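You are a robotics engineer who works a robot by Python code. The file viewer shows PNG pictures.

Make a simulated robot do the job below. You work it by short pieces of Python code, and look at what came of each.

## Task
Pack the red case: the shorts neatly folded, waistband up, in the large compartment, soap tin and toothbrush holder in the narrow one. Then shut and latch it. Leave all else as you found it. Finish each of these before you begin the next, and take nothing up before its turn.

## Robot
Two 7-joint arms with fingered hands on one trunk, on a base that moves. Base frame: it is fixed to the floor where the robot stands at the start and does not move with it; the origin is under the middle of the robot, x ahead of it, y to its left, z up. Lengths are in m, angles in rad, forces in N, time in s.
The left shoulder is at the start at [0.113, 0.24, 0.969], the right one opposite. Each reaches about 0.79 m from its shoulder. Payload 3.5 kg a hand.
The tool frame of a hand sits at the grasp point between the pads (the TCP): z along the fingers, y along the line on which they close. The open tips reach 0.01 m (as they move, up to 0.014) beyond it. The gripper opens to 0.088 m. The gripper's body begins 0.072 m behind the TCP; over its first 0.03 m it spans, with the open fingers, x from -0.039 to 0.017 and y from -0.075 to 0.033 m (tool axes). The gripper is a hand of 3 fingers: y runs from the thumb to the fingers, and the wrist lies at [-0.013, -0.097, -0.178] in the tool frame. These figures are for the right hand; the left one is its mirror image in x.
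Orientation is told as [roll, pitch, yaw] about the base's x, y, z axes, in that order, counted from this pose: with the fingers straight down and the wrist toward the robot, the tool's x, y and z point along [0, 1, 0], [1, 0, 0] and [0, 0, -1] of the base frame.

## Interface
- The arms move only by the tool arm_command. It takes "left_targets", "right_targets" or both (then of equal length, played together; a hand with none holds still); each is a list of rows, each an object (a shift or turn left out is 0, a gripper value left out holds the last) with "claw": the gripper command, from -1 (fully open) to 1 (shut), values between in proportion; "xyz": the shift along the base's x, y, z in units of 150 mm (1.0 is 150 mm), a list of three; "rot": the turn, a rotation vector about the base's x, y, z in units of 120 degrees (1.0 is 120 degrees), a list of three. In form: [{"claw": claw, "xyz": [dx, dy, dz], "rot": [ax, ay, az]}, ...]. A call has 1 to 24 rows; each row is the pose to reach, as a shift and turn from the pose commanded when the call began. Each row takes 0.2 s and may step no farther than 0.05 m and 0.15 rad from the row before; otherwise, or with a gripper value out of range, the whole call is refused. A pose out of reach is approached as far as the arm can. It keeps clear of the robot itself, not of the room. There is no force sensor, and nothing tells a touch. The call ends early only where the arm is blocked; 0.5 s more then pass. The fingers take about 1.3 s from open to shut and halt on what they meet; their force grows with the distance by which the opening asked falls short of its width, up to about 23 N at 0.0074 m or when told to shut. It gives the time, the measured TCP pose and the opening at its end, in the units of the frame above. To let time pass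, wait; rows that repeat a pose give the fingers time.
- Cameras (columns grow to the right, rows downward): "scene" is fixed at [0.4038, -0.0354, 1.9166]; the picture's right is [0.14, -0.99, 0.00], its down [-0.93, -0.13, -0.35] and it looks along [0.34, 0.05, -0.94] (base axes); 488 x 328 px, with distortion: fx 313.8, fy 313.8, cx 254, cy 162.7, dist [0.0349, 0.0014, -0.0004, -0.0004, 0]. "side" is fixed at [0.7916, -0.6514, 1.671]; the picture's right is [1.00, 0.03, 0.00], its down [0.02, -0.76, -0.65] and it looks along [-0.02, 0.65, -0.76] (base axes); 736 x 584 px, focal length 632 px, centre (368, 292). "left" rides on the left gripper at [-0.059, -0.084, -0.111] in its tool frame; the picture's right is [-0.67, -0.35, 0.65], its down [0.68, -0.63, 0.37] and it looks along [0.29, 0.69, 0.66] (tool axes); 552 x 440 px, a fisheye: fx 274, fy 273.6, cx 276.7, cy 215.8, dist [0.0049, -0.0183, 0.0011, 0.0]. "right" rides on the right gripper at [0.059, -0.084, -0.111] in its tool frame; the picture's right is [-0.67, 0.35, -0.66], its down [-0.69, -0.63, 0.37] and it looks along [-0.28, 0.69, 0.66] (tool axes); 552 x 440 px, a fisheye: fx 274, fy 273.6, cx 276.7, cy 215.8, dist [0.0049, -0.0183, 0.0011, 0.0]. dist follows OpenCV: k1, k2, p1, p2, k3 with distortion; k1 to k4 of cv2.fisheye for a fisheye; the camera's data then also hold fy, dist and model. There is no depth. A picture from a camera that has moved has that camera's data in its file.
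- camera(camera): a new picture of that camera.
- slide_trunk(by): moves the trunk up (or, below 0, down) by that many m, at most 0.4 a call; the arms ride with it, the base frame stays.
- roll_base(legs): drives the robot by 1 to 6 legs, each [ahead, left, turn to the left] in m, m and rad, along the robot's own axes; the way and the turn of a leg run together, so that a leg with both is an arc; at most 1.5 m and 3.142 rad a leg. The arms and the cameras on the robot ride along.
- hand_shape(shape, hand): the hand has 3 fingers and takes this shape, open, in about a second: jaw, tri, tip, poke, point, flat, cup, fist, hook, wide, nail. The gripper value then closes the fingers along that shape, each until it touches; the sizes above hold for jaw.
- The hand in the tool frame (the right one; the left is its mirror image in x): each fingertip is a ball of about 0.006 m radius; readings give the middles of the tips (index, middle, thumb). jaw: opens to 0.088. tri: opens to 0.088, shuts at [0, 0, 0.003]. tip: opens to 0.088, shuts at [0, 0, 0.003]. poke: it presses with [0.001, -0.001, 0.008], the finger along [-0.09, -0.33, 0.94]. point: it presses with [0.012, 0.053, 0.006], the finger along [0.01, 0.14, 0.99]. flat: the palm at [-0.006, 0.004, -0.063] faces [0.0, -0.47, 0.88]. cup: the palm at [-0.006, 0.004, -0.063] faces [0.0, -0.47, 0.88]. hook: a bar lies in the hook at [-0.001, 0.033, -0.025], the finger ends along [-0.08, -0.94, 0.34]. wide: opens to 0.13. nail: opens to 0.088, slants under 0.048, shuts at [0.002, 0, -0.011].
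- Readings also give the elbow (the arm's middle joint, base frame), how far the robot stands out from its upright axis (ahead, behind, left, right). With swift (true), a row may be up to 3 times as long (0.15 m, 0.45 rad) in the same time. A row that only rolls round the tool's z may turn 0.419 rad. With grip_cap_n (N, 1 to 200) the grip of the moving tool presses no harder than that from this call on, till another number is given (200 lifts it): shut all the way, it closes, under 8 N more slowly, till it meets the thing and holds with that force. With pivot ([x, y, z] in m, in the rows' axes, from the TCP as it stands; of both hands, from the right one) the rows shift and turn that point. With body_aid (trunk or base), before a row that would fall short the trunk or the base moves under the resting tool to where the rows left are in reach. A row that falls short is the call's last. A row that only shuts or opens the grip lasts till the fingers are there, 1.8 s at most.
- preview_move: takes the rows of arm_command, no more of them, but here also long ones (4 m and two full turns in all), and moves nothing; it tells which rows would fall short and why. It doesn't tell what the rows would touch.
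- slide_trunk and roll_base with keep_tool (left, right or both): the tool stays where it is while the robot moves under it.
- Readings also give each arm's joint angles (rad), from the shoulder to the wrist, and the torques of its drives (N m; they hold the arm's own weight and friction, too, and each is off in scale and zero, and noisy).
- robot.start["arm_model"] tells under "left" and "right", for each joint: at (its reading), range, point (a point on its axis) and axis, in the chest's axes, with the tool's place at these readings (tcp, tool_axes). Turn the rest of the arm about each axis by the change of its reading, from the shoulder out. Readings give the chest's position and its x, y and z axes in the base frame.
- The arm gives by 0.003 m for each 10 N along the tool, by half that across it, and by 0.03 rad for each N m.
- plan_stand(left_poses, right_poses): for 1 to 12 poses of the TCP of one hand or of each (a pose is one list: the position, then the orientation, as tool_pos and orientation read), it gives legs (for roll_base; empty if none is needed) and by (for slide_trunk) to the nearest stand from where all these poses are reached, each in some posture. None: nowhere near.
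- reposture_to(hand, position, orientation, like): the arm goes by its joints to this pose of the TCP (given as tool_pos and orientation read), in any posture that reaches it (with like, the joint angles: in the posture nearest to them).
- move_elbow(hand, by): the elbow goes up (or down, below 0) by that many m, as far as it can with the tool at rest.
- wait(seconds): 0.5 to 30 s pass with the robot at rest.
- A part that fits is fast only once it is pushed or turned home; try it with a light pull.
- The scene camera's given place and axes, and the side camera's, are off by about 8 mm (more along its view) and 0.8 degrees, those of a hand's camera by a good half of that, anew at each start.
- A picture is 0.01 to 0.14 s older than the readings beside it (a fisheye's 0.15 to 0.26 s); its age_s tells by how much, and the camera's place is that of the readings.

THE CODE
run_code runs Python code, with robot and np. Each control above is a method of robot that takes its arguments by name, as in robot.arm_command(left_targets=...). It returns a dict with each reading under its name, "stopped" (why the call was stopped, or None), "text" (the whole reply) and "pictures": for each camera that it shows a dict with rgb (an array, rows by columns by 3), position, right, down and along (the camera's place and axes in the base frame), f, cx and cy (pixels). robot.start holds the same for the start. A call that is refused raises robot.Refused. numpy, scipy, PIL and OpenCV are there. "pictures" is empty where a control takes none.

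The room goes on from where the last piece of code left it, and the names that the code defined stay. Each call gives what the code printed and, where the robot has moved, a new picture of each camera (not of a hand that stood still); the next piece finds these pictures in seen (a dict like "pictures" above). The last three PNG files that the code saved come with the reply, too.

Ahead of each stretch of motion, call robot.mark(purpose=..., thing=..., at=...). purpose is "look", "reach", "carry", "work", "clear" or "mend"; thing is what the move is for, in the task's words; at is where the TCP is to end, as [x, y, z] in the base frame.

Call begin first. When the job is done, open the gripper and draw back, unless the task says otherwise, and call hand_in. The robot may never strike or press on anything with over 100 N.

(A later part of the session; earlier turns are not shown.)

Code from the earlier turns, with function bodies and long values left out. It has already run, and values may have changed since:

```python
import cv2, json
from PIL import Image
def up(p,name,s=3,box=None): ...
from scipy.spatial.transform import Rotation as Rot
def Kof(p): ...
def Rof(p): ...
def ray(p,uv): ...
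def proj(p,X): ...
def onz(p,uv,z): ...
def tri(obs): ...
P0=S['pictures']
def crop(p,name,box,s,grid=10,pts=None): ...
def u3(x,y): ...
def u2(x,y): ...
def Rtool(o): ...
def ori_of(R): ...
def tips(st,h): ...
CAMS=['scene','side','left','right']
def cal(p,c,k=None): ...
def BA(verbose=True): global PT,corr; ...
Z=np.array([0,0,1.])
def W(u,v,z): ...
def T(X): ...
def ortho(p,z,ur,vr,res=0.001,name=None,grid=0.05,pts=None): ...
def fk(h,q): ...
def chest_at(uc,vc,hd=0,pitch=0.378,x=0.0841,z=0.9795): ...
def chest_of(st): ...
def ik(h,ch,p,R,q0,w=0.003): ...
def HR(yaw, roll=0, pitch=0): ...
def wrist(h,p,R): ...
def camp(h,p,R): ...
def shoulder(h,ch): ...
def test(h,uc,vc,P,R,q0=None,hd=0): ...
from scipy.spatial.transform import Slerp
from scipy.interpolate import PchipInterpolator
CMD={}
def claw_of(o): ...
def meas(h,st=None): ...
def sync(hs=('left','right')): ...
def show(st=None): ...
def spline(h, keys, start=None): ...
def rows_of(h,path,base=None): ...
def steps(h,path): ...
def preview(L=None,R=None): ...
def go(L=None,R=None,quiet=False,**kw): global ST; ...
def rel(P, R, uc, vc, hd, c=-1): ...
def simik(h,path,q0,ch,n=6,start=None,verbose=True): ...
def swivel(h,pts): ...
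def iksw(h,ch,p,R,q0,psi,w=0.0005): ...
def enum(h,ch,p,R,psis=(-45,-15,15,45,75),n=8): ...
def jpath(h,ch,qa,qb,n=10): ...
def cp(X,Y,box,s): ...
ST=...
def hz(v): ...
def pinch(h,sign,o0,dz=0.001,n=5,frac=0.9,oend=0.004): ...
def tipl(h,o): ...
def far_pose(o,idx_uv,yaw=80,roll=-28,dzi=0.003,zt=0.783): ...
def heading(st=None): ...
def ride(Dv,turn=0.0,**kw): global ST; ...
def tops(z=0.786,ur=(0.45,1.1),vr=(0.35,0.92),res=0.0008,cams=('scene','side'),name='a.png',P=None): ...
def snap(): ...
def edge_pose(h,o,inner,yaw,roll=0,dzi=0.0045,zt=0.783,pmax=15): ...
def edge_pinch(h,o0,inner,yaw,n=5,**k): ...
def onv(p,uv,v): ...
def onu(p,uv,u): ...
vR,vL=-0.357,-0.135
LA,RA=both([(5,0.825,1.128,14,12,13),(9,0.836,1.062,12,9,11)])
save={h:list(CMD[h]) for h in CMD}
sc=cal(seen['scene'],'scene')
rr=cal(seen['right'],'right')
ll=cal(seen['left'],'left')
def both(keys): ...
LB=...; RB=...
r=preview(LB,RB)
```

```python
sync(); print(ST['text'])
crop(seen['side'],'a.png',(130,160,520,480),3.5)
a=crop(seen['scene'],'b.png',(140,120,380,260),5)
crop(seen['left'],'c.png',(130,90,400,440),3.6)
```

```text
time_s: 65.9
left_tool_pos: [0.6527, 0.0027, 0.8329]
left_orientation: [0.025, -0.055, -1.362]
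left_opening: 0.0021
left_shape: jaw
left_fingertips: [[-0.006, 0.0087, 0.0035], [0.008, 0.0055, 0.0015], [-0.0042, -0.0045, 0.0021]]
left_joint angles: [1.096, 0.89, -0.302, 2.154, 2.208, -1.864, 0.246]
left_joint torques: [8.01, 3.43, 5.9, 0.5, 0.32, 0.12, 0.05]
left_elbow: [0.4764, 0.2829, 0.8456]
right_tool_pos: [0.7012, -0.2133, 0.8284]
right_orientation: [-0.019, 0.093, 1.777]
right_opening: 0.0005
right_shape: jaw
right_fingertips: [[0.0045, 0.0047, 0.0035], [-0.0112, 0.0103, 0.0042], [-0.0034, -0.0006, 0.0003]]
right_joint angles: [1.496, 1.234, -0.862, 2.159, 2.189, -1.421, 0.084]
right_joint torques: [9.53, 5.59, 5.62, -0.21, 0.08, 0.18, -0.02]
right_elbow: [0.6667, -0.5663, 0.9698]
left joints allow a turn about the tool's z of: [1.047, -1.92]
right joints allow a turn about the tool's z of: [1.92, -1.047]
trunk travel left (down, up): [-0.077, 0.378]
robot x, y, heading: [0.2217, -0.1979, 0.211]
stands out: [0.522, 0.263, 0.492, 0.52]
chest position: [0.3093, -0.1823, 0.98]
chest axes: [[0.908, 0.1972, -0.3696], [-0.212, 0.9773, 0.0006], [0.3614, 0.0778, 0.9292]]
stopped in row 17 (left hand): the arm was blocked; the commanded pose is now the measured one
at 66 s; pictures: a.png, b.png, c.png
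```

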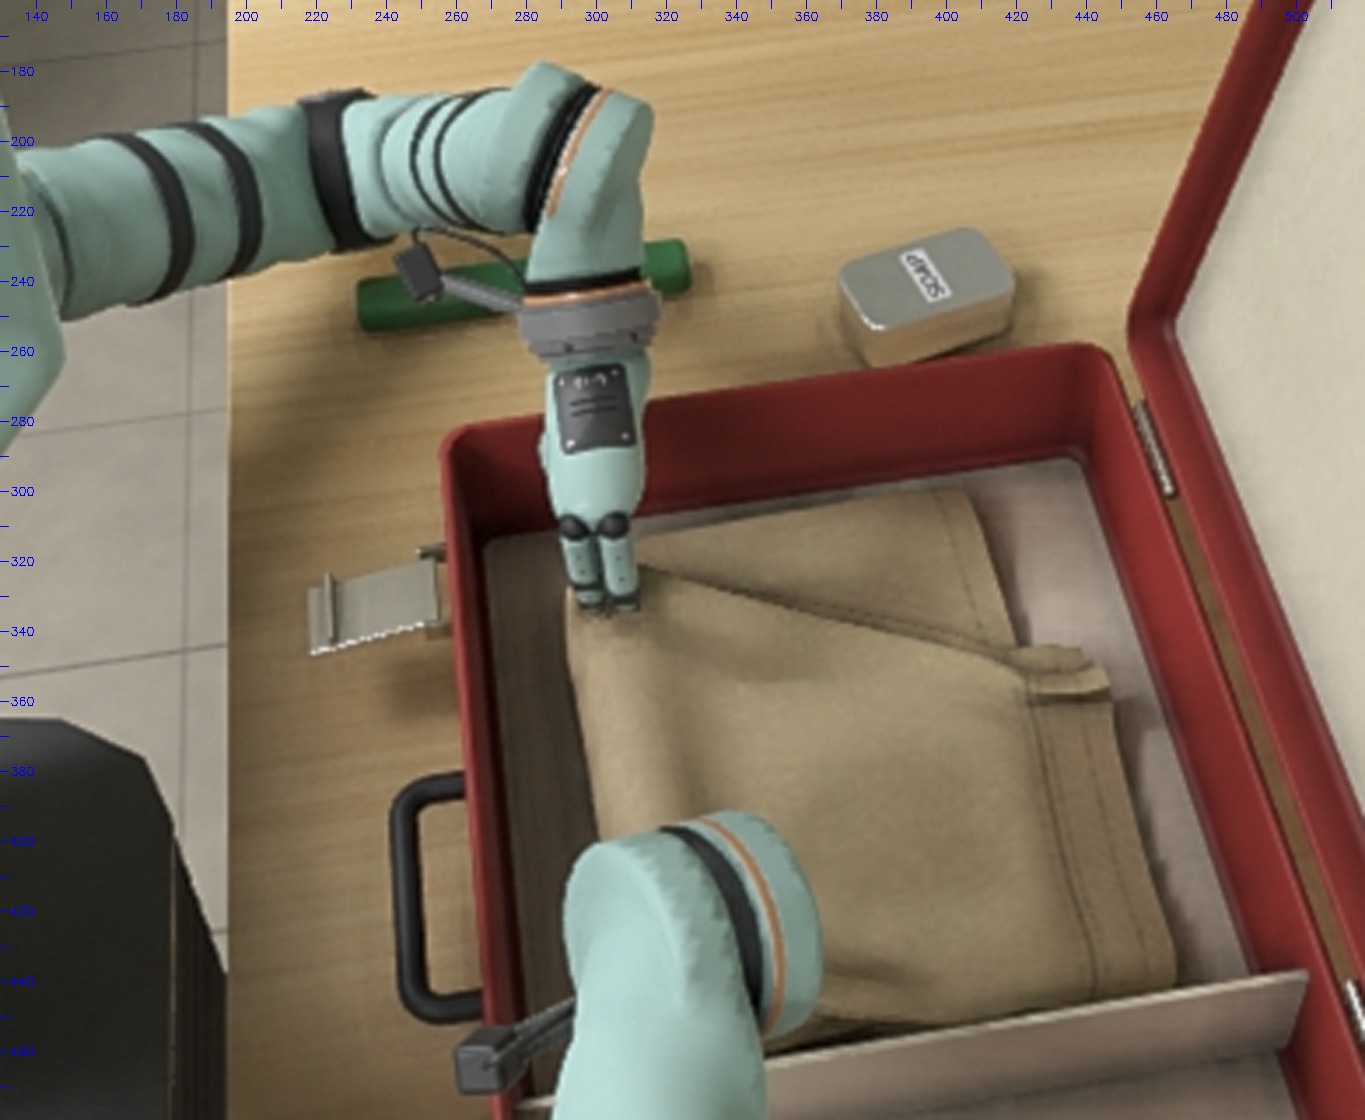

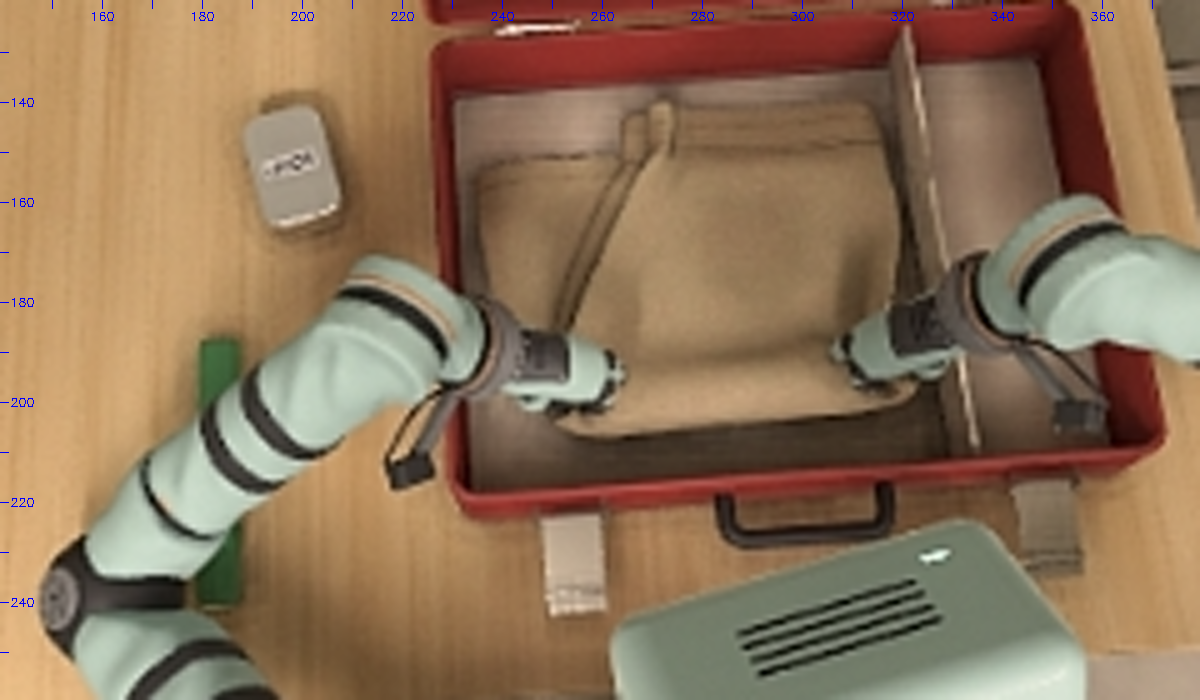

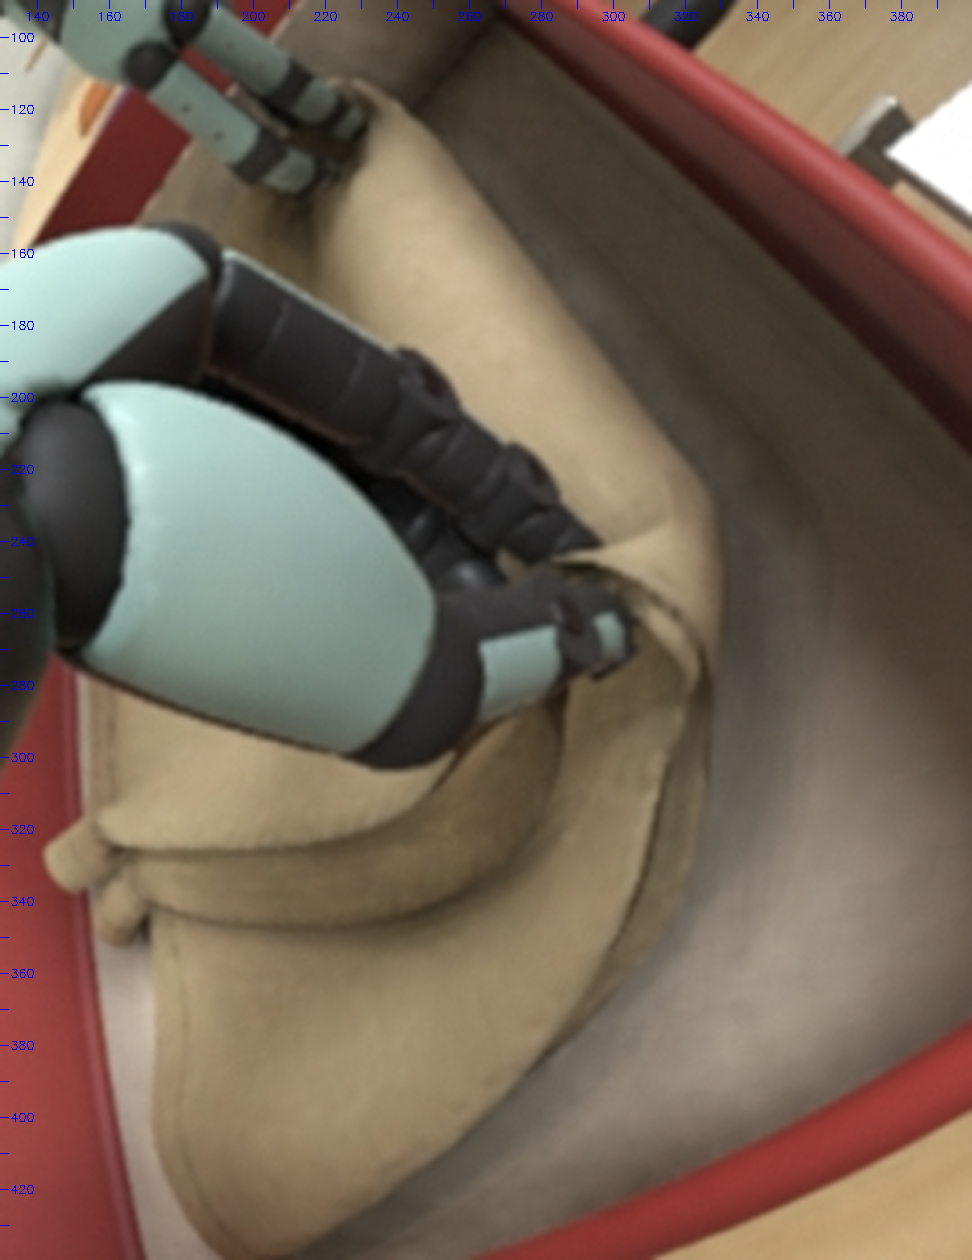

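```python
robot.mark(purpose='mend',thing='shorts',at=CMD['left'][0].tolist())
ST=robot.move_elbow(hand='left',by=0.14); show()
```

```text
t 67.2 stopped: None
left T [ 0.6409 -0.1334  0.8344] cmd-meas mm [-1.8  0.9 -1.5] rot [0. 0. 0.] open 0.0021 elbow [0.51 0.23 0.98]
   q [1.482, 1.321, -0.908, 2.175, 2.22, -1.182, -0.122] tau [7.99, 4.07, 7.63, -0.36, 0.3, 0.11, 0.02]
   tips [[0.635, -0.1423, 0.8312], [0.6489, -0.139, 0.8334], [0.6367, -0.129, 0.832]]
right T [ 0.6422 -0.3539  0.8289] cmd-meas mm [-0.4 -0.  -0.5] rot [0. 0. 0.] open 0.0005 elbow [ 0.54 -0.69  0.97]
   q [1.494, 1.234, -0.862, 2.159, 2.189, -1.419, 0.082] tau [9.63, 5.63, 5.68, 0.1, 0.06, 0.14, 0.05]
   tips [[0.6378, -0.3495, 0.8249], [0.6535, -0.344, 0.824], [0.6456, -0.3545, 0.8287]]
base [ 0.176  -0.2394] hd rel 0.1 chest [ 0.2652 -0.2422  0.9819] [-0.077, 0.378]
at 67 s; pictures: scene, side
```

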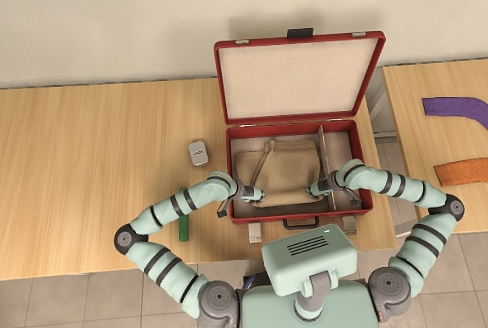

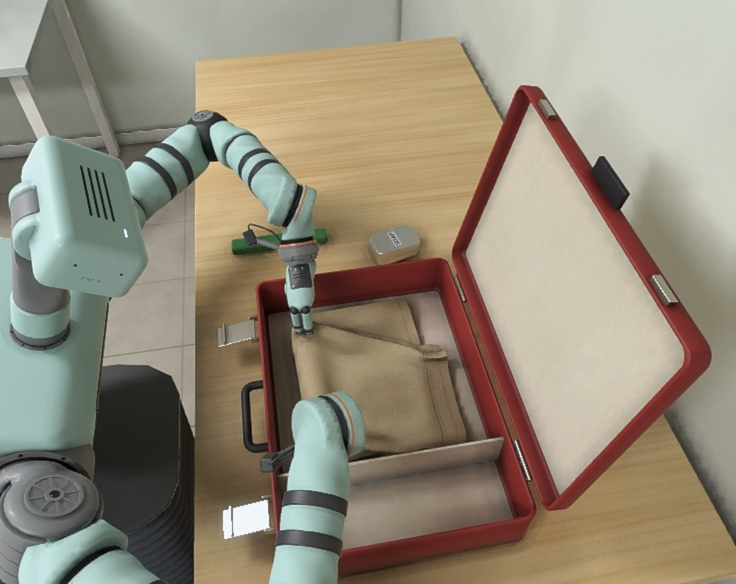

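```python
sync()
RRe=HR(90,0,-6); RLe=HR(-90,0,3)
Rp=spline('right',[(3,W(0.619,-0.354,0.818),RRe,None)])
Lp=spline('left',[(3,W(0.619,-0.133,0.818),RLe,None)])
robot.mark(purpose='carry',thing='shorts',at=W(0.619,-0.354,0.818).tolist())
Rp+=spline('right',[(2,W(0.619,-0.351,0.819),None,claw_of(0.02)),(3,None,None,None),(6,W(0.625,-0.355,0.885),None,None)],start=Rp[-1])
Lp+=spline('left',[(2,W(0.619,-0.125,0.819),None,claw_of(0.026)),(3,None,None,None),(6,W(0.625,-0.12,0.885),None,None)],start=Lp[-1])
r=preview(Lp,Rp)
if 'fall short' not in r['text']:
    go(Lp[:3],Rp[:3])
    if not ST['stopped']:
        robot.mark(purpose='clear',thing='shorts',at=Rp[-1][0].tolist())
        go(Lp[3:],Rp[3:])
```

```text
every row is in reach
left fingertips at the last pose, as now bent (base frame): [[0.633, 0.002, 0.881], [0.646, 0.008, 0.883], [0.632, 0.016, 0.882]]
right fingertips at the last pose, as now bent (base frame): [[0.68, -0.214, 0.881], [0.696, -0.206, 0.88], [0.69, -0.217, 0.885]]
t 68.2 stopped: None
left T [ 0.6201 -0.1314  0.8179] cmd-meas mm [-1.1 -1.6  0.1] rot [ 0.007  0.003 -0.001] open 0.002 elbow [0.51 0.24 0.98]
   q [1.428, 1.346, -0.911, 2.248, 2.171, -1.131, -0.106] tau [6.57, 3.37, 6.0, -0.21, 0.52, -0.06, 0.04]
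   tips [[0.6142, -0.1403, 0.8149], [0.6281, -0.1369, 0.8168], [0.617, -0.1259, 0.8153]]
right T [ 0.6177 -0.3527  0.8196] cmd-meas mm [ 1.3 -1.3 -1.6] rot [-0.005  0.005  0.002] open 0.0005 elbow [ 0.53 -0.7   0.97]
   q [1.464, 1.255, -0.867, 2.246, 2.15, -1.386, 0.133] tau [8.19, 4.87, 4.7, 0.45, 0.34, 0.0, 0.04]
   tips [[0.6132, -0.3483, 0.8156], [0.6289, -0.3428, 0.8144], [0.6211, -0.3533, 0.8194]]
base [ 0.1761 -0.2395] hd rel 0.1 chest [ 0.2657 -0.2419  0.982 ] [-0.077, 0.378]
t 70.6 stopped: None
left T [ 0.6233 -0.1192  0.8853] cmd-meas mm [ 1.7 -0.8 -0.3] rot [ 0.003  0.    -0.002] open 0.0275 elbow [0.5  0.24 1.01]
   q [1.56, 1.408, -0.838, 2.194, 2.416, -1.272, -0.084] tau [7.08, 3.26, 7.23, -0.78, 0.23, 0.26, 0.01]
   tips [[0.6183, -0.1383, 0.8834], [0.6329, -0.139, 0.8835], [0.6238, -0.0994, 0.8823]]
right T [ 0.6239 -0.3533  0.8839] cmd-meas mm [ 1.1 -1.7  1.1] rot [-0.005  0.003  0.002] open 0.0208 elbow [ 0.53 -0.69  1.01]
   q [1.634, 1.285, -0.836, 2.182, 2.368, -1.496, 0.173] tau [8.39, 5.35, 5.43, -0.62, 0.0, 0.35, 0.01]
   tips [[0.6191, -0.3384, 0.8792], [0.633, -0.3392, 0.8798], [0.624, -0.3703, 0.8831]]
base [ 0.176  -0.2394] hd rel 0.1 chest [ 0.2655 -0.2419  0.982 ] [-0.077, 0.378]
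at 71 s; pictures: scene, right, left, side
```

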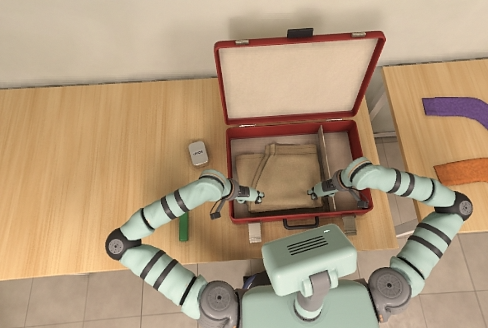

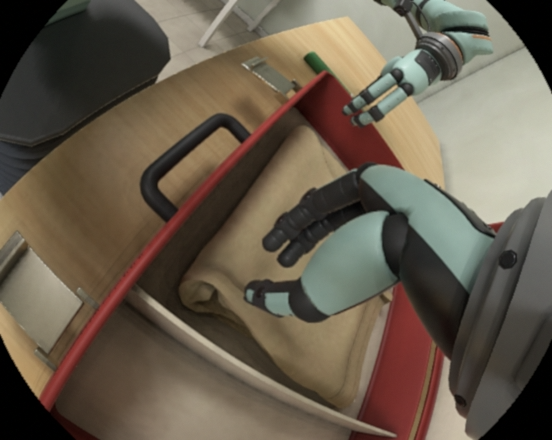

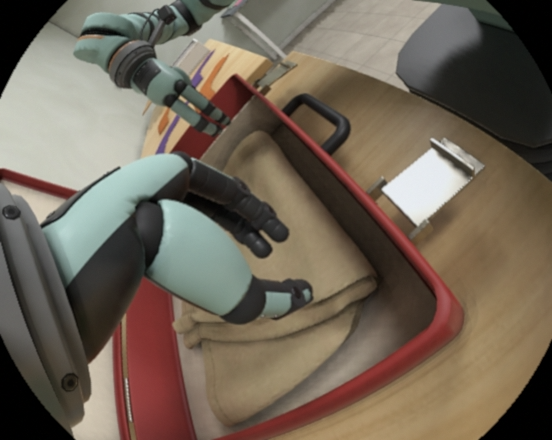

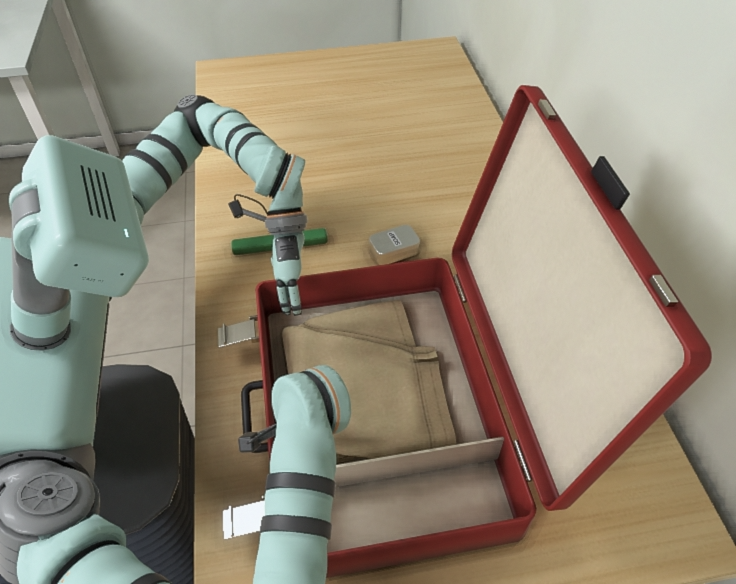

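```python
P6=dict(seen)
tops(z=0.80,ur=(0.53,0.95),vr=(-0.56,-0.02),res=0.00075,name='a.png')
a=crop(seen['right'],'b.png',(150,100,420,440),3.2); b=crop(seen['left'],'b.png',(160,100,420,440),3.2); Image.fromarray(np.hstack([a,b])).save('b.png')
ims=[ortho(cal(P0[c],c),0.8136,(0.76,0.92),(-0.01,0.14),0.0004,grid=0.02) for c in CAMS]
ims2=[ortho(cal(P0[c],c),0.802,(0.50,0.74),(0.04,0.19),0.0004,grid=0.02) for c in CAMS]
Image.fromarray(np.vstack([np.hstack(ims),np.hstack(ims2)])).save('c.png')
```

```text
Traceback (most recent call last):
  File "code55", line 7, in <module>
    Image.fromarray(np.vstack([np.hstack(ims),np.hstack(ims2)])).save('c.png')
                    ~~~~~~~~~^^^^^^^^^^^^^^^^^^^^^^^^^^^^^^^^^^
ValueError: all the input array dimensions except for the concatenation axis must match exactly, but along dimension 1, the array at index 0 has size 1504 and the array at index 1 has size 1500
at 71 s; pictures: a.png, b.png
```

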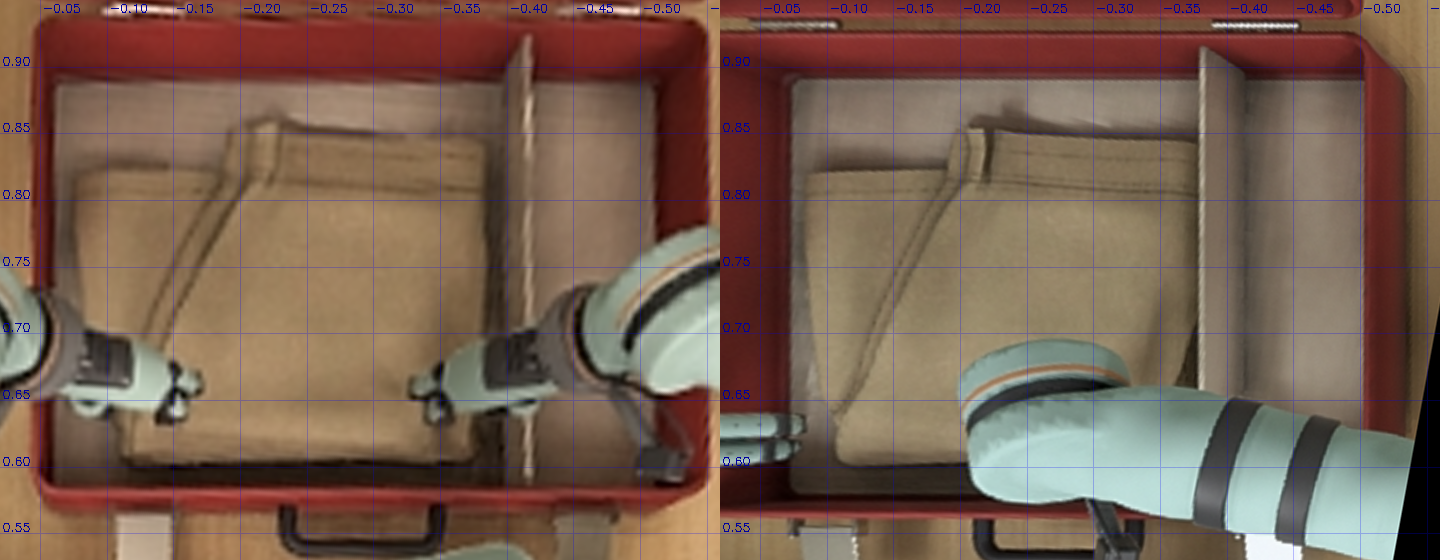

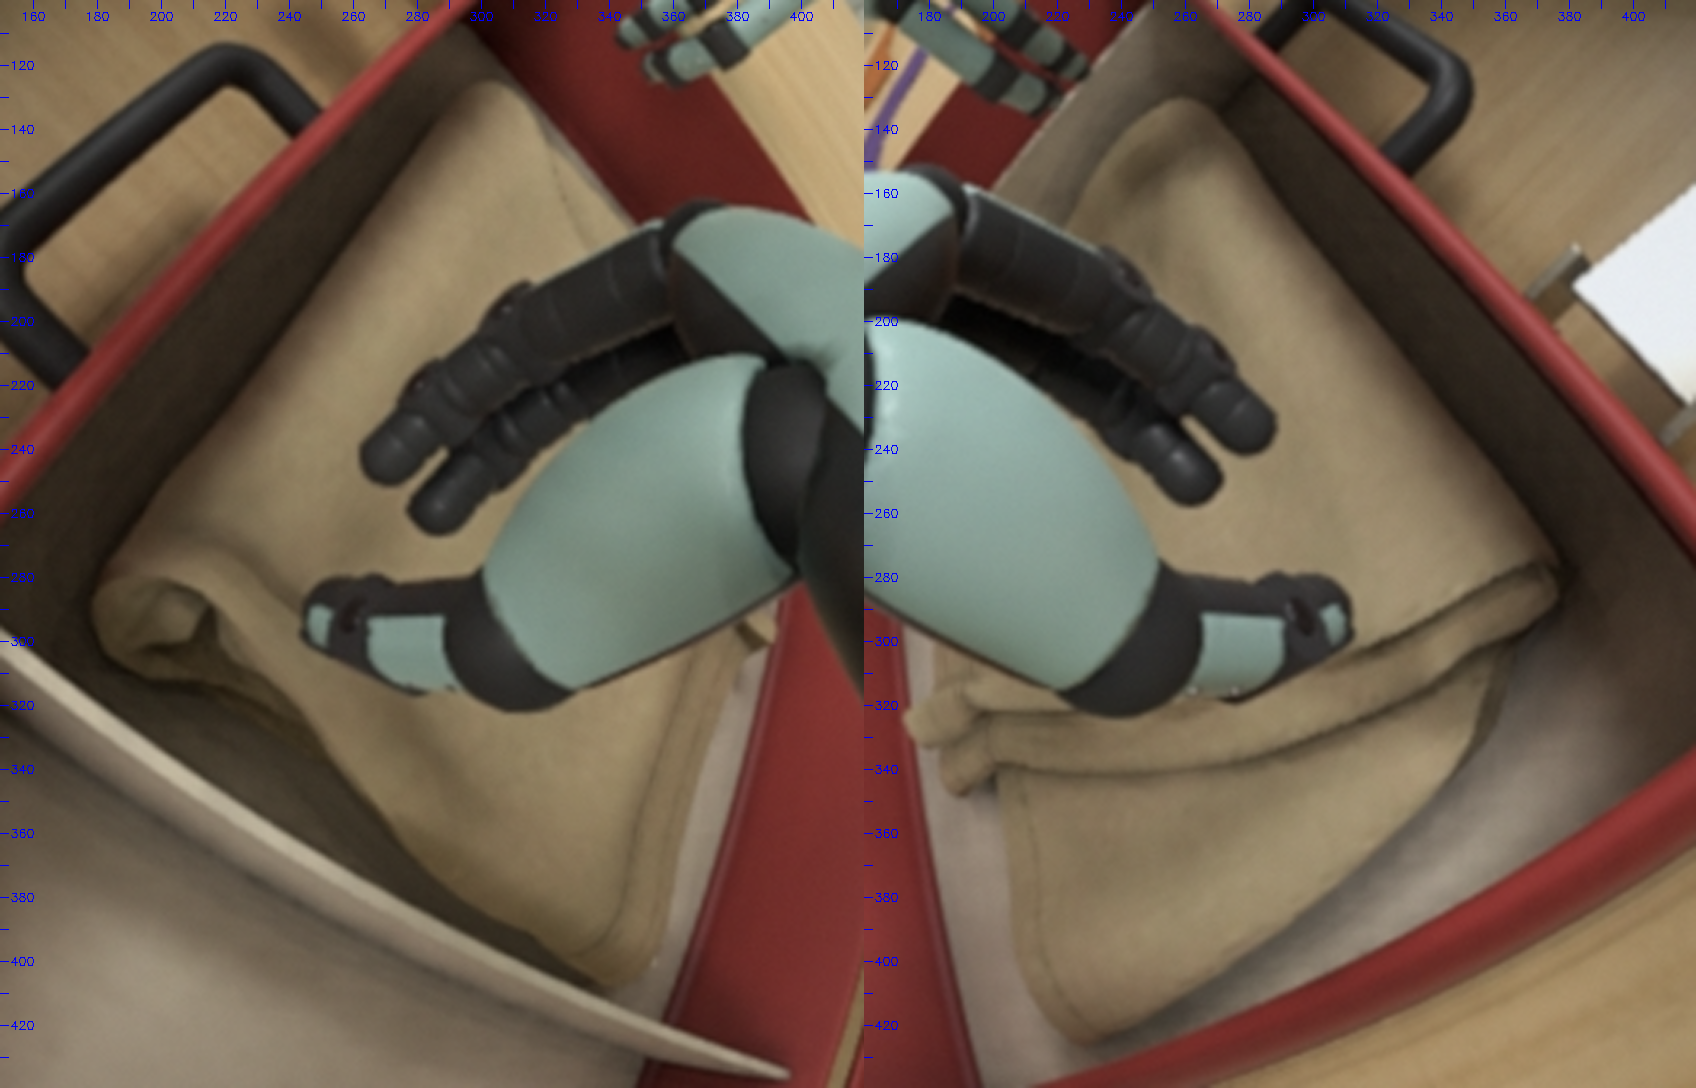

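```python
ims=np.hstack([ortho(cal(P0[c],c),0.8136,(0.76,0.92),(-0.01,0.14),0.0004,grid=0.02) for c in CAMS])
ims2=np.hstack([ortho(cal(P0[c],c),0.802,(0.50,0.74),(0.04,0.19),0.0004,grid=0.02) for c in CAMS])
Image.fromarray(np.vstack([ims[:,:1500],ims2[:,:1500]])).save('c.png')
d=np.abs(seen['side']['rgb'].astype(int)-P0['side']['rgb']).max(2)
Image.fromarray(cv2.resize(np.hstack([P0['side']['rgb'][215:275,220:430],seen['side']['rgb'][215:275,220:430]]),None,fx=3.5,fy=3.5)).save('a.png')
```

```text
at 71 s; pictures: c.png, a.png
```

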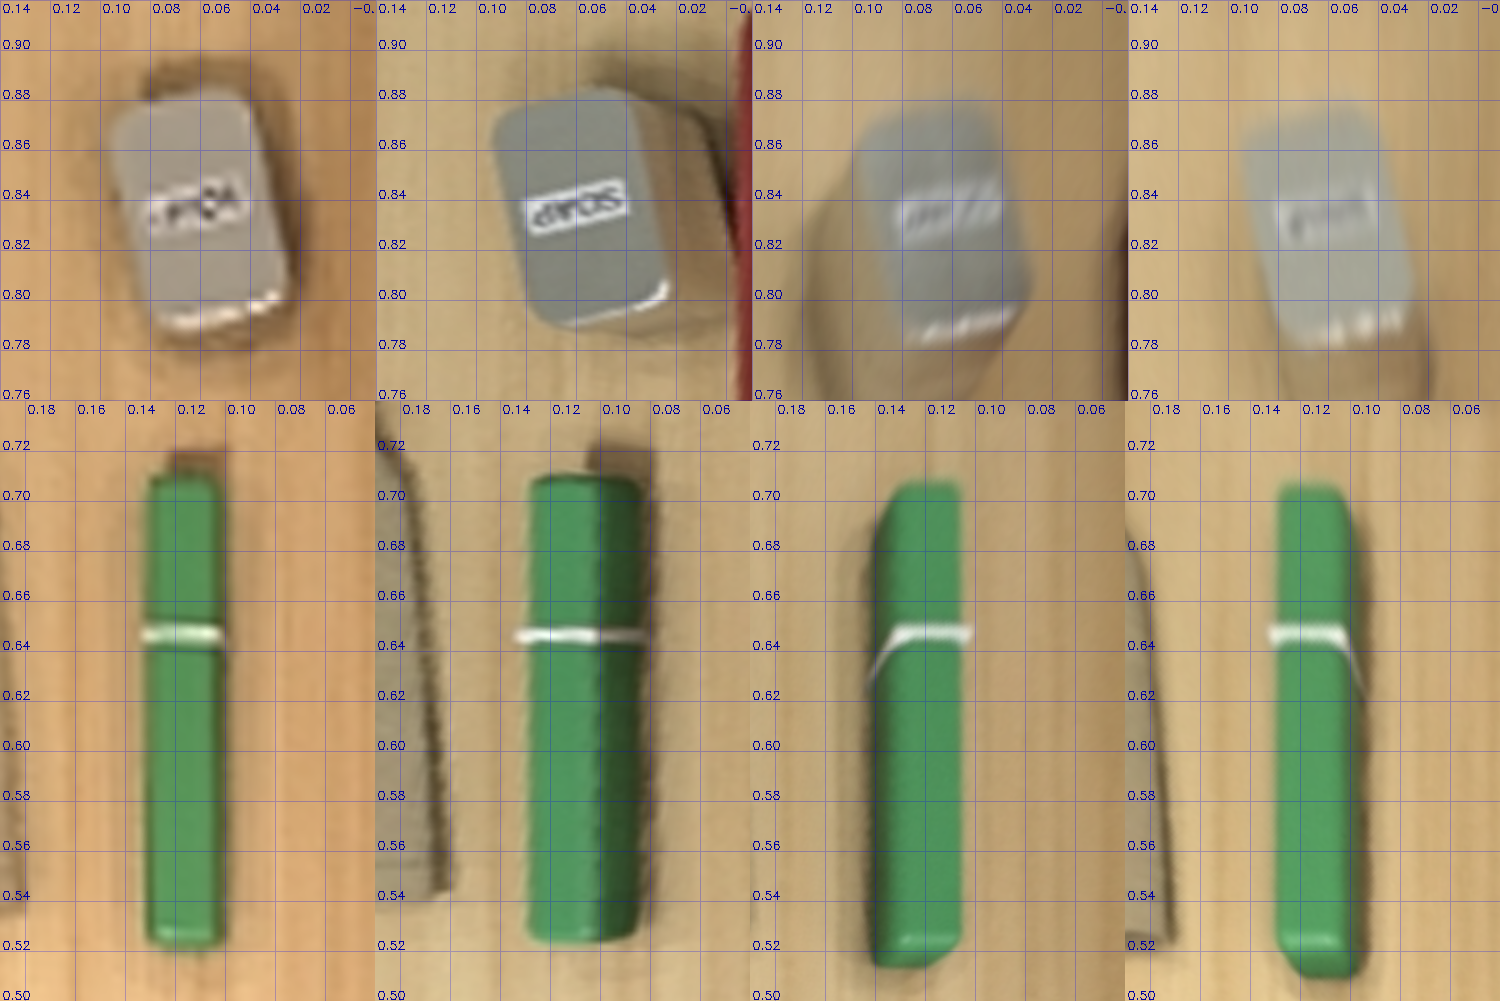

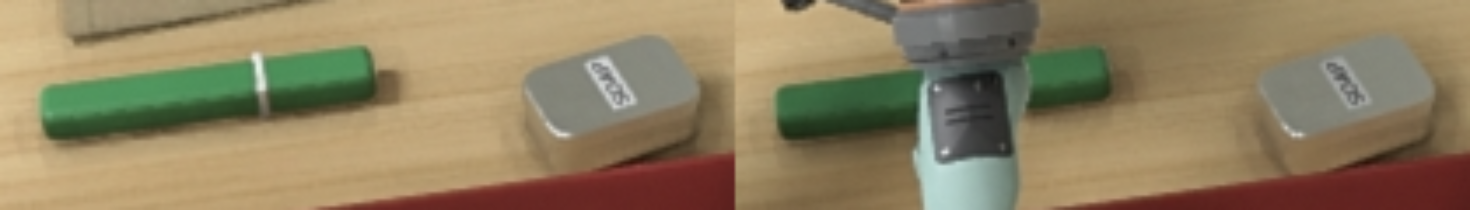

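```python
ch=chest_of(ST); q0=np.array(ST['left_joint angles'])
RS=HR(-77,0,-3); RSp=HR(0,0,-3); RH=HR(-90,15,0)
for nm_,p,R in [('soap',W(0.836,0.06,0.80),RS),('soap place',W(0.645,-0.463,0.804),RSp),('soap above',W(0.645,-0.463,0.92),RSp),('holder',W(0.615,0.116,0.795),RH),('holder place',W(0.789,-0.463,0.80),RH),('holder above',W(0.789,-0.463,0.92),RH)]:
    print(nm_,round(np.linalg.norm(wrist('left',p,R)-shoulder('left',ch)),3))
    for psi in (-30,-10,10,30,50,70):
        q,e,sw,pts=iksw('left',ch,p,R,q0,psi)
        print('   psi',psi,'got %.0f'%sw,'e %.4f'%e,np.round(q,2),np.round(T(pts[3]),2))
```

```text
soap 0.557
   psi -30 got -30 e 0.0000 [ 1.34  1.01 -0.47  1.1   2.28 -1.92 -0.44] [0.55 0.18 0.91]
   psi -10 got -10 e 0.0000 [ 1.49  1.15 -0.88  1.11  2.46 -1.67 -0.6 ] [0.55 0.19 0.96]
   psi 10 got 10 e 0.0000 [ 1.73  1.23 -1.37  1.12  2.69 -1.45 -0.79] [0.55 0.19 1.01]
   psi 30 got 21 e 0.0006 [ 1.88  1.24 -1.66  1.12  2.83 -1.35 -0.9 ] [0.55 0.19 1.03]
   psi 50 got 21 e 0.0019 [ 1.9   1.24 -1.68  1.13  2.83 -1.34 -0.91] [0.55 0.19 1.03]
   psi 70 got 22 e 0.0032 [ 1.91  1.24 -1.7   1.14  2.83 -1.32 -0.91] [0.55 0.19 1.04]
soap place 0.519
   psi -30 got -30 e 0.0000 [ 1.76 -0.16 -0.96  1.32  1.48 -2.46  2.44] [ 0.57 -0.17  0.91]
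   psi -10 got -10 e 0.0000 [ 1.95 -0.05 -1.17  1.33  1.62 -2.21  2.45] [ 0.58 -0.17  0.96]
   psi 10 got 10 e 0.0000 [ 2.15  0.01 -1.39  1.34  1.74 -1.92  2.42] [ 0.58 -0.17  1.02]
   psi 30 got 30 e 0.0000 [ 2.37  0.03 -1.62  1.34  1.87 -1.63  2.35] [ 0.57 -0.18  1.07]
   psi 50 got 50 e 0.0000 [ 2.58 -0.01 -1.84  1.34  2.02 -1.34  2.26] [ 0.53 -0.19  1.11]
   psi 70 got 70 e 0.0000 [ 2.78 -0.09 -2.05  1.33  2.22 -1.07  2.11] [ 0.49 -0.22  1.14]
soap above 0.536
   psi -30 got -30 e 0.0000 [ 2.   -0.16 -0.75  1.25  1.86 -2.81  2.64] [ 0.57 -0.19  0.98]
   psi -10 got -10 e 0.0000 [ 2.15 -0.03 -0.97  1.26  1.89 -2.44  2.49] [ 0.58 -0.17  1.02]
   psi 10 got 10 e 0.0000 [ 2.33  0.06 -1.22  1.26  1.97 -2.11  2.38] [ 0.57 -0.16  1.08]
   psi 30 got 30 e 0.0000 [ 2.52  0.11 -1.47  1.26  2.09 -1.81  2.26] [ 0.55 -0.16  1.13]
   psi 50 got 50 e 0.0000 [ 2.72  0.11 -1.72  1.26  2.25 -1.52  2.12] [ 0.52 -0.17  1.17]
   psi 70 got 70 e 0.0000 [ 2.91  0.05 -1.97  1.26  2.46 -1.27  1.94] [ 0.47 -0.19  1.19]
holder 0.36
   psi -30 got 2 e 0.0030 [ 2.8   2.26 -2.54  2.08  2.45 -1.28 -1.1 ] [0.3  0.29 0.99]
   psi -10 got 3 e 0.0012 [ 2.79  2.24 -2.54  2.08  2.46 -1.26 -1.12] [0.3  0.29 1.  ]
   psi 10 got 10 e 0.0000 [ 2.57  2.16 -2.39  2.08  2.52 -1.16 -1.22] [0.31 0.29 1.02]
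   psi 30 got 30 e 0.0000 [ 1.22  2.09 -1.19  2.1   2.83 -0.93 -1.54] [0.33 0.27 1.09]
   psi 50 got 30 e 0.0010 [ 1.19  2.1  -1.16  2.11  2.83 -0.93 -1.54] [0.33 0.27 1.09]
   psi 70 got 30 e 0.0020 [ 1.15  2.1  -1.13  2.11  2.83 -0.92 -1.54] [0.33 0.27 1.09]
holder place 0.588
   psi -30 got -30 e 0.0000 [ 1.81  0.03 -0.86  0.85  1.56 -1.28 -0.25] [ 0.6  -0.13  0.93]
   psi -10 got -10 e 0.0000 [ 1.92  0.11 -1.15  0.85  1.8  -1.1  -0.27] [ 0.61 -0.12  0.96]
   psi 10 got 10 e 0.0000 [ 2.05  0.15 -1.45  0.86  2.07 -0.92 -0.34] [ 0.61 -0.12  1.  ]
   psi 30 got 30 e 0.0000 [ 2.19  0.15 -1.75  0.86  2.41 -0.76 -0.48] [ 0.6  -0.13  1.03]
   psi 50 got 49 e 0.0001 [ 2.32  0.1  -2.03  0.85  2.83 -0.65 -0.71] [ 0.59 -0.15  1.06]
   psi 70 got 50 e 0.0015 [ 2.32  0.1  -2.04  0.87  2.83 -0.64 -0.7 ] [ 0.59 -0.15  1.06]
holder above 0.601
   psi -30 got -30 e 0.0000 [ 2.04  0.04 -0.73  0.74  1.71 -1.49 -0.18] [ 0.6  -0.15  1.  ]
   psi -10 got -10 e 0.0000 [ 2.13  0.12 -1.03  0.75  1.97 -1.33 -0.22] [ 0.6  -0.13  1.03]
   psi 10 got 10 e 0.0000 [ 2.24  0.17 -1.34  0.75  2.25 -1.17 -0.3 ] [ 0.59 -0.13  1.06]
   psi 30 got 30 e 0.0000 [ 2.36  0.18 -1.66  0.75  2.58 -1.03 -0.43] [ 0.58 -0.14  1.09]
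   psi 50 got 44 e 0.0005 [ 2.45  0.16 -1.87  0.76  2.83 -0.95 -0.54] [ 0.57 -0.14  1.1 ]
   psi 70 got 44 e 0.0019 [ 2.46  0.17 -1.88  0.77  2.83 -0.94 -0.54] [ 0.57 -0.14  1.1 ]
at 71 s; pictures: none, as the robot has not moved
```

```python
co=claw_of(0.08)
Lp=spline('left',[(2,W(0.65,-0.095,0.908),None,None),(6,W(0.77,0.02,0.905),None,None),(10,W(0.836,0.06,0.85),RS,co)])
Lp=[[p,R,c] for (p,_,_),(_,R,c) in zip(Lp,spline('left',[(8,None,RS,co),(10,None,None,None)]))]
RP=HR(50,0,0)
Rp=spline('right',[(2,W(0.63,-0.385,0.925),None,None),(10,W(0.72,-0.68,0.98),RP,claw_of(0.06))])
r=preview(Lp,Rp); print(steps('left',Lp),steps('right',Rp))
simik('right',[Rp[4],Rp[-1]],ST['right_joint angles'],ch)
if 'fall short' not in r['text']:
    robot.mark(purpose='reach',thing='soap tin',at=W(0.836,0.06,0.80).tolist())
    go(Lp,Rp)
    PP=snap()
    Image.fromarray(np.hstack([ortho(cal(PP['left'],'left'),0.812,(0.76,0.92),(-0.02,0.14),0.0003,grid=0.02),ortho(cal(PP['scene'],'scene'),0.812,(0.76,0.92),(-0.02,0.14),0.0003,grid=0.02)])).save('a.png')
```

```text
every row is in reach
left fingertips at the last pose, as now bent (base frame): [[0.809, 0.213, 0.845], [0.822, 0.219, 0.845], [0.797, 0.25, 0.848]]
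right fingertips at the last pose, as now bent (base frame): [[0.849, -0.499, 0.977], [0.861, -0.507, 0.977], [0.838, -0.531, 0.977]]
(np.float64(0.0481), 0.031) (np.float64(0.055), 0.088)
right 0 err 0.0000 0.000 [ 1.6   1.63 -0.73  2.03  2.63 -1.58  0.07] elbow [ 0.6  -0.64  1.05]
right 1 err 0.0000 0.000 [ 1.48  1.83 -0.78  1.44  2.76 -1.69 -0.23] elbow [ 0.55 -0.66  1.06]
Traceback (most recent call last):
  File "code58", line 11, in <module>
    go(Lp,Rp)
    ~~^^^^^^^
  File "code11", line 51, in go
    ST=robot.arm_command(**kw)
Refused: row 9 steps farther than a row can; nothing moved
at 71 s; pictures: scene, side
```

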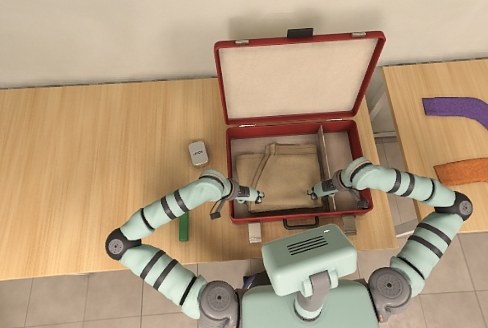

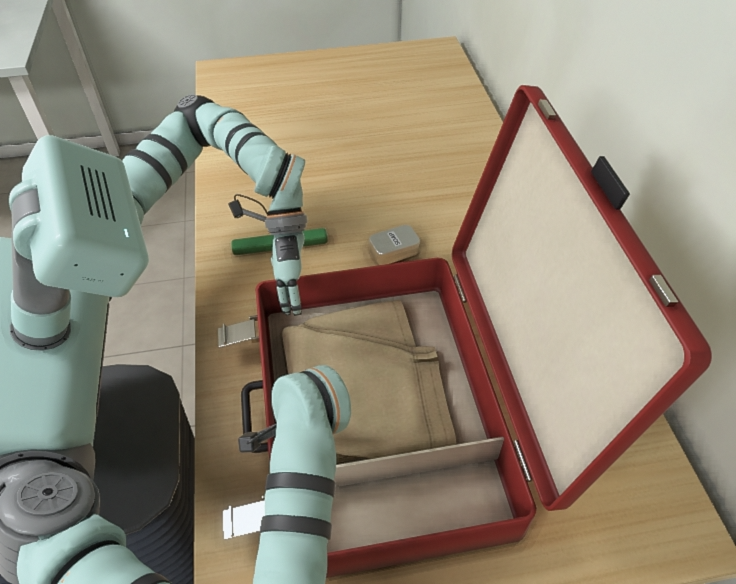

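```python
def flow(h,wps,n=None,vmax=0.042,wmax=0.135,start=None):
    # wps: (pos,R,claw), None = spread evenly / hold; smooth curve, eased at both ends
    s=start or CMD[h]
    P=[s[0]]+[w[0] for w in wps]; d=np.r_[0,np.cumsum(np.maximum(np.linalg.norm(np.diff(P,axis=0),axis=1),1e-4))]
    f=PchipInterpolator(d,np.array(P))
    kr=[(0,s[1])]+[(d[i+1],w[1]) for i,w in enumerate(wps) if w[1] is not None]
    kc=[(0,s[2])]+[(d[i+1],w[2]) for i,w in enumerate(wps) if w[2] is not None]
    if kr[-1][0]<d[-1]: kr.append((d[-1],kr[-1][1]))
    sl=Slerp([k[0] for k in kr],Rot.from_matrix([k[1] for k in kr]))
    t=np.linspace(0,d[-1],400); X=f(t); Q=sl(t)
    cost=np.maximum(np.linalg.norm(np.diff(X,axis=0),axis=1)/vmax,(Q[1:]*Q[:-1].inv()).magnitude()/wmax)+1e-9
    C=np.r_[0,np.cumsum(cost)]
    if n is None: n=int(np.ceil(C[-1]+1.0))
    w=np.ones(n); 
    if n>2: w[0]=0.55; w[-1]=0.45
    tt=np.minimum(np.interp(np.cumsum(w)/w.sum()*C[-1],C,t),d[-1])
    return [[f(x),sl(x).as_matrix(),float(np.interp(x,[k[0] for k in kc],[k[1] for k in kc]))] for x in tt]
Lp=flow('left',[(W(0.65,-0.095,0.908),None,None),(W(0.78,0.02,0.905),RS,co),(W(0.836,0.06,0.85),None,None)],n=11)
Rp=flow('right',[(W(0.63,-0.385,0.925),None,None),(W(0.72,-0.68,0.98),RP,claw_of(0.06))],n=11)
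print(steps('left',Lp),steps('right',Rp))
go(Lp,Rp)
PP=snap()
Image.fromarray(np.hstack([ortho(cal(PP['left'],'left'),0.812,(0.76,0.92),(-0.02,0.14),0.0003,grid=0.02),ortho(cal(PP['scene'],'scene'),0.812,(0.76,0.92),(-0.02,0.14),0.0003,grid=0.02)])).save('a.png')
```

```text
(np.float64(0.0307), 0.037) (np.float64(0.0367), 0.088)
t 73.9 stopped: None
left T [0.8372 0.0586 0.8474] cmd-meas mm [-1.2  1.4  2.6] rot [ 0.004  0.001 -0.   ] open 0.0805 elbow [0.55 0.2  0.99]
   q [1.606, 1.194, -0.927, 1.117, 2.541, -1.742, -0.52] tau [10.12, 4.14, 7.06, -0.01, 0.33, 0.19, -0.02]
   tips [[0.8426, 0.0127, 0.8423], [0.8573, 0.0163, 0.8429], [0.827, 0.1045, 0.8478]]
right T [ 0.7222 -0.6789  0.9749] cmd-meas mm [-2.2 -1.1  5.1] rot [-0.004  0.003 -0.004] open 0.059 elbow [ 0.39 -0.76  1.06]
   q [1.412, 1.838, -0.721, 1.44, 2.765, -1.684, -0.241] tau [6.09, 7.41, 5.7, -0.89, 0.1, 0.3, 0.02]
   tips [[0.7409, -0.6487, 0.9725], [0.7522, -0.6572, 0.9723], [0.6984, -0.7072, 0.9724]]
base [ 0.176  -0.2394] hd rel 0.1 chest [ 0.2656 -0.2425  0.9818] [-0.077, 0.378]
at 74 s; pictures: scene, right, left, side, a.png
```

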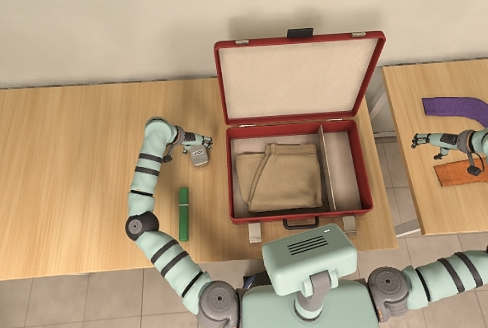

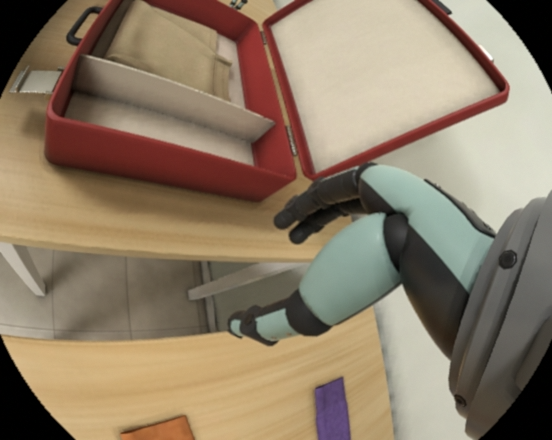

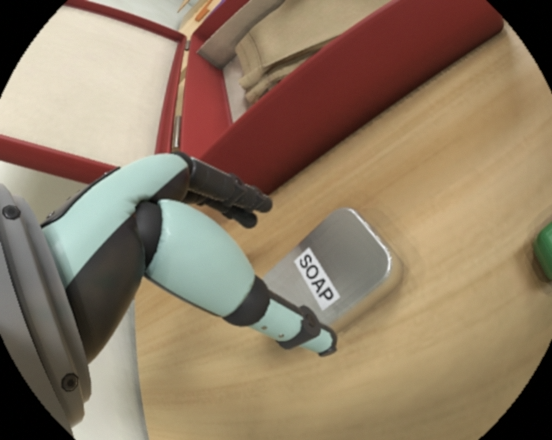

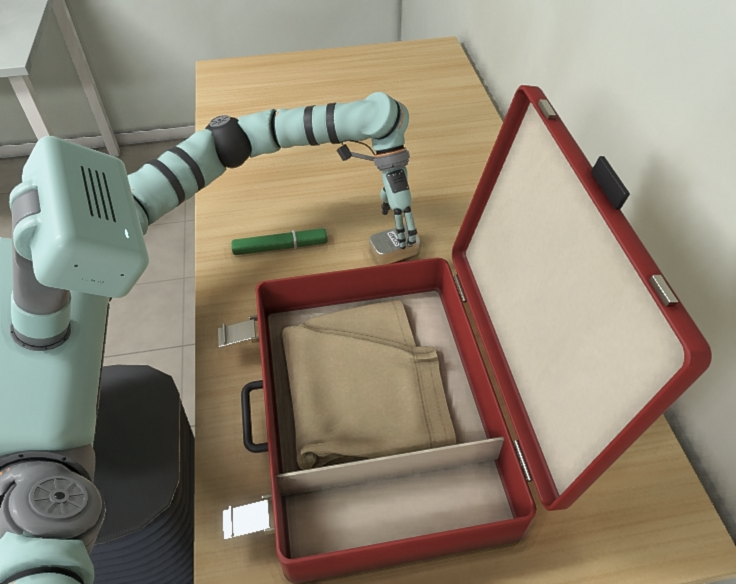

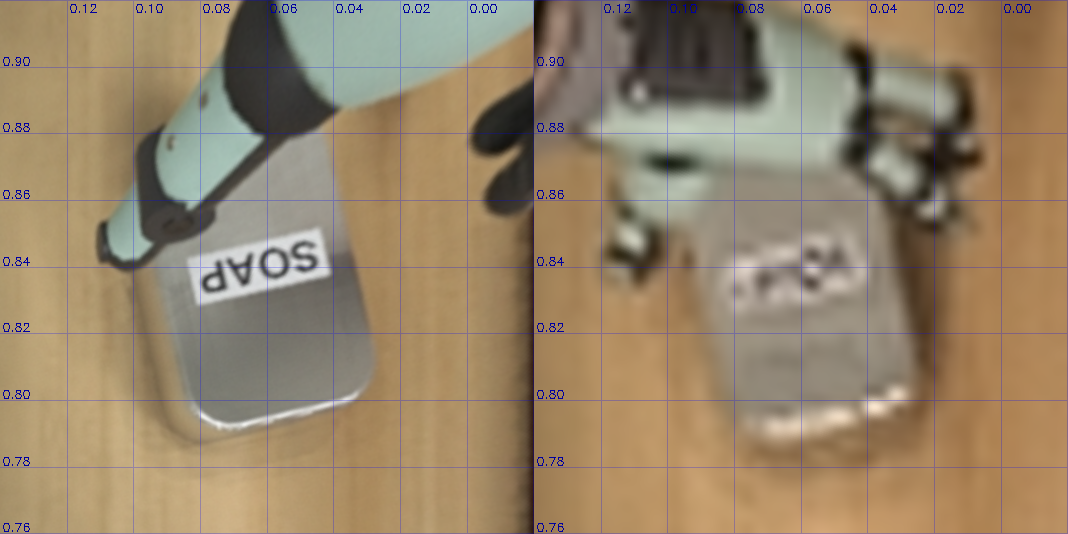

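```python
pS=W(0.8375,0.0615,0.800)
Lp=spline('left',[(2,pS+Z*0.018,None,None),(4,pS,None,None),(5,pS,None,1.0)])
go(Lp,None,grip_cap_n=18); print(ST['left_fingertips'])
SG=ST
```

```text
t 76.5 stopped: None
left T [0.8365 0.063  0.7993] cmd-meas mm [ 1.  -1.5  0.7] rot [ 0.004  0.001 -0.   ] open 0.0552 elbow [0.54 0.2  0.96]
   q [1.501, 1.173, -0.904, 1.124, 2.478, -1.653, -0.607] tau [10.3, 4.88, 7.19, 0.22, 0.47, 0.15, -0.03]
   tips [[0.8394, 0.0287, 0.7934], [0.8546, 0.0324, 0.7947], [0.8284, 0.0959, 0.7979]]
right T [ 0.7214 -0.6779  0.9751] cmd-meas mm [-1.4 -2.1  4.9] rot [-0.004  0.003 -0.004] open 0.059 elbow [ 0.39 -0.76  1.06]
   q [1.41, 1.84, -0.721, 1.443, 2.765, -1.682, -0.239] tau [5.89, 7.77, 5.67, -0.77, 0.18, 0.31, 0.0]
   tips [[0.7401, -0.6477, 0.9727], [0.7513, -0.6562, 0.9725], [0.6976, -0.7062, 0.9726]]
base [ 0.176  -0.2394] hd rel 0.1 chest [ 0.2656 -0.2425  0.9818] [-0.077, 0.378]
[[-0.0049, 0.0344, 0.0043], [0.0107, 0.0341, 0.003], [-0.0005, -0.0337, 0.003]]
at 76 s; pictures: scene, left, side
```

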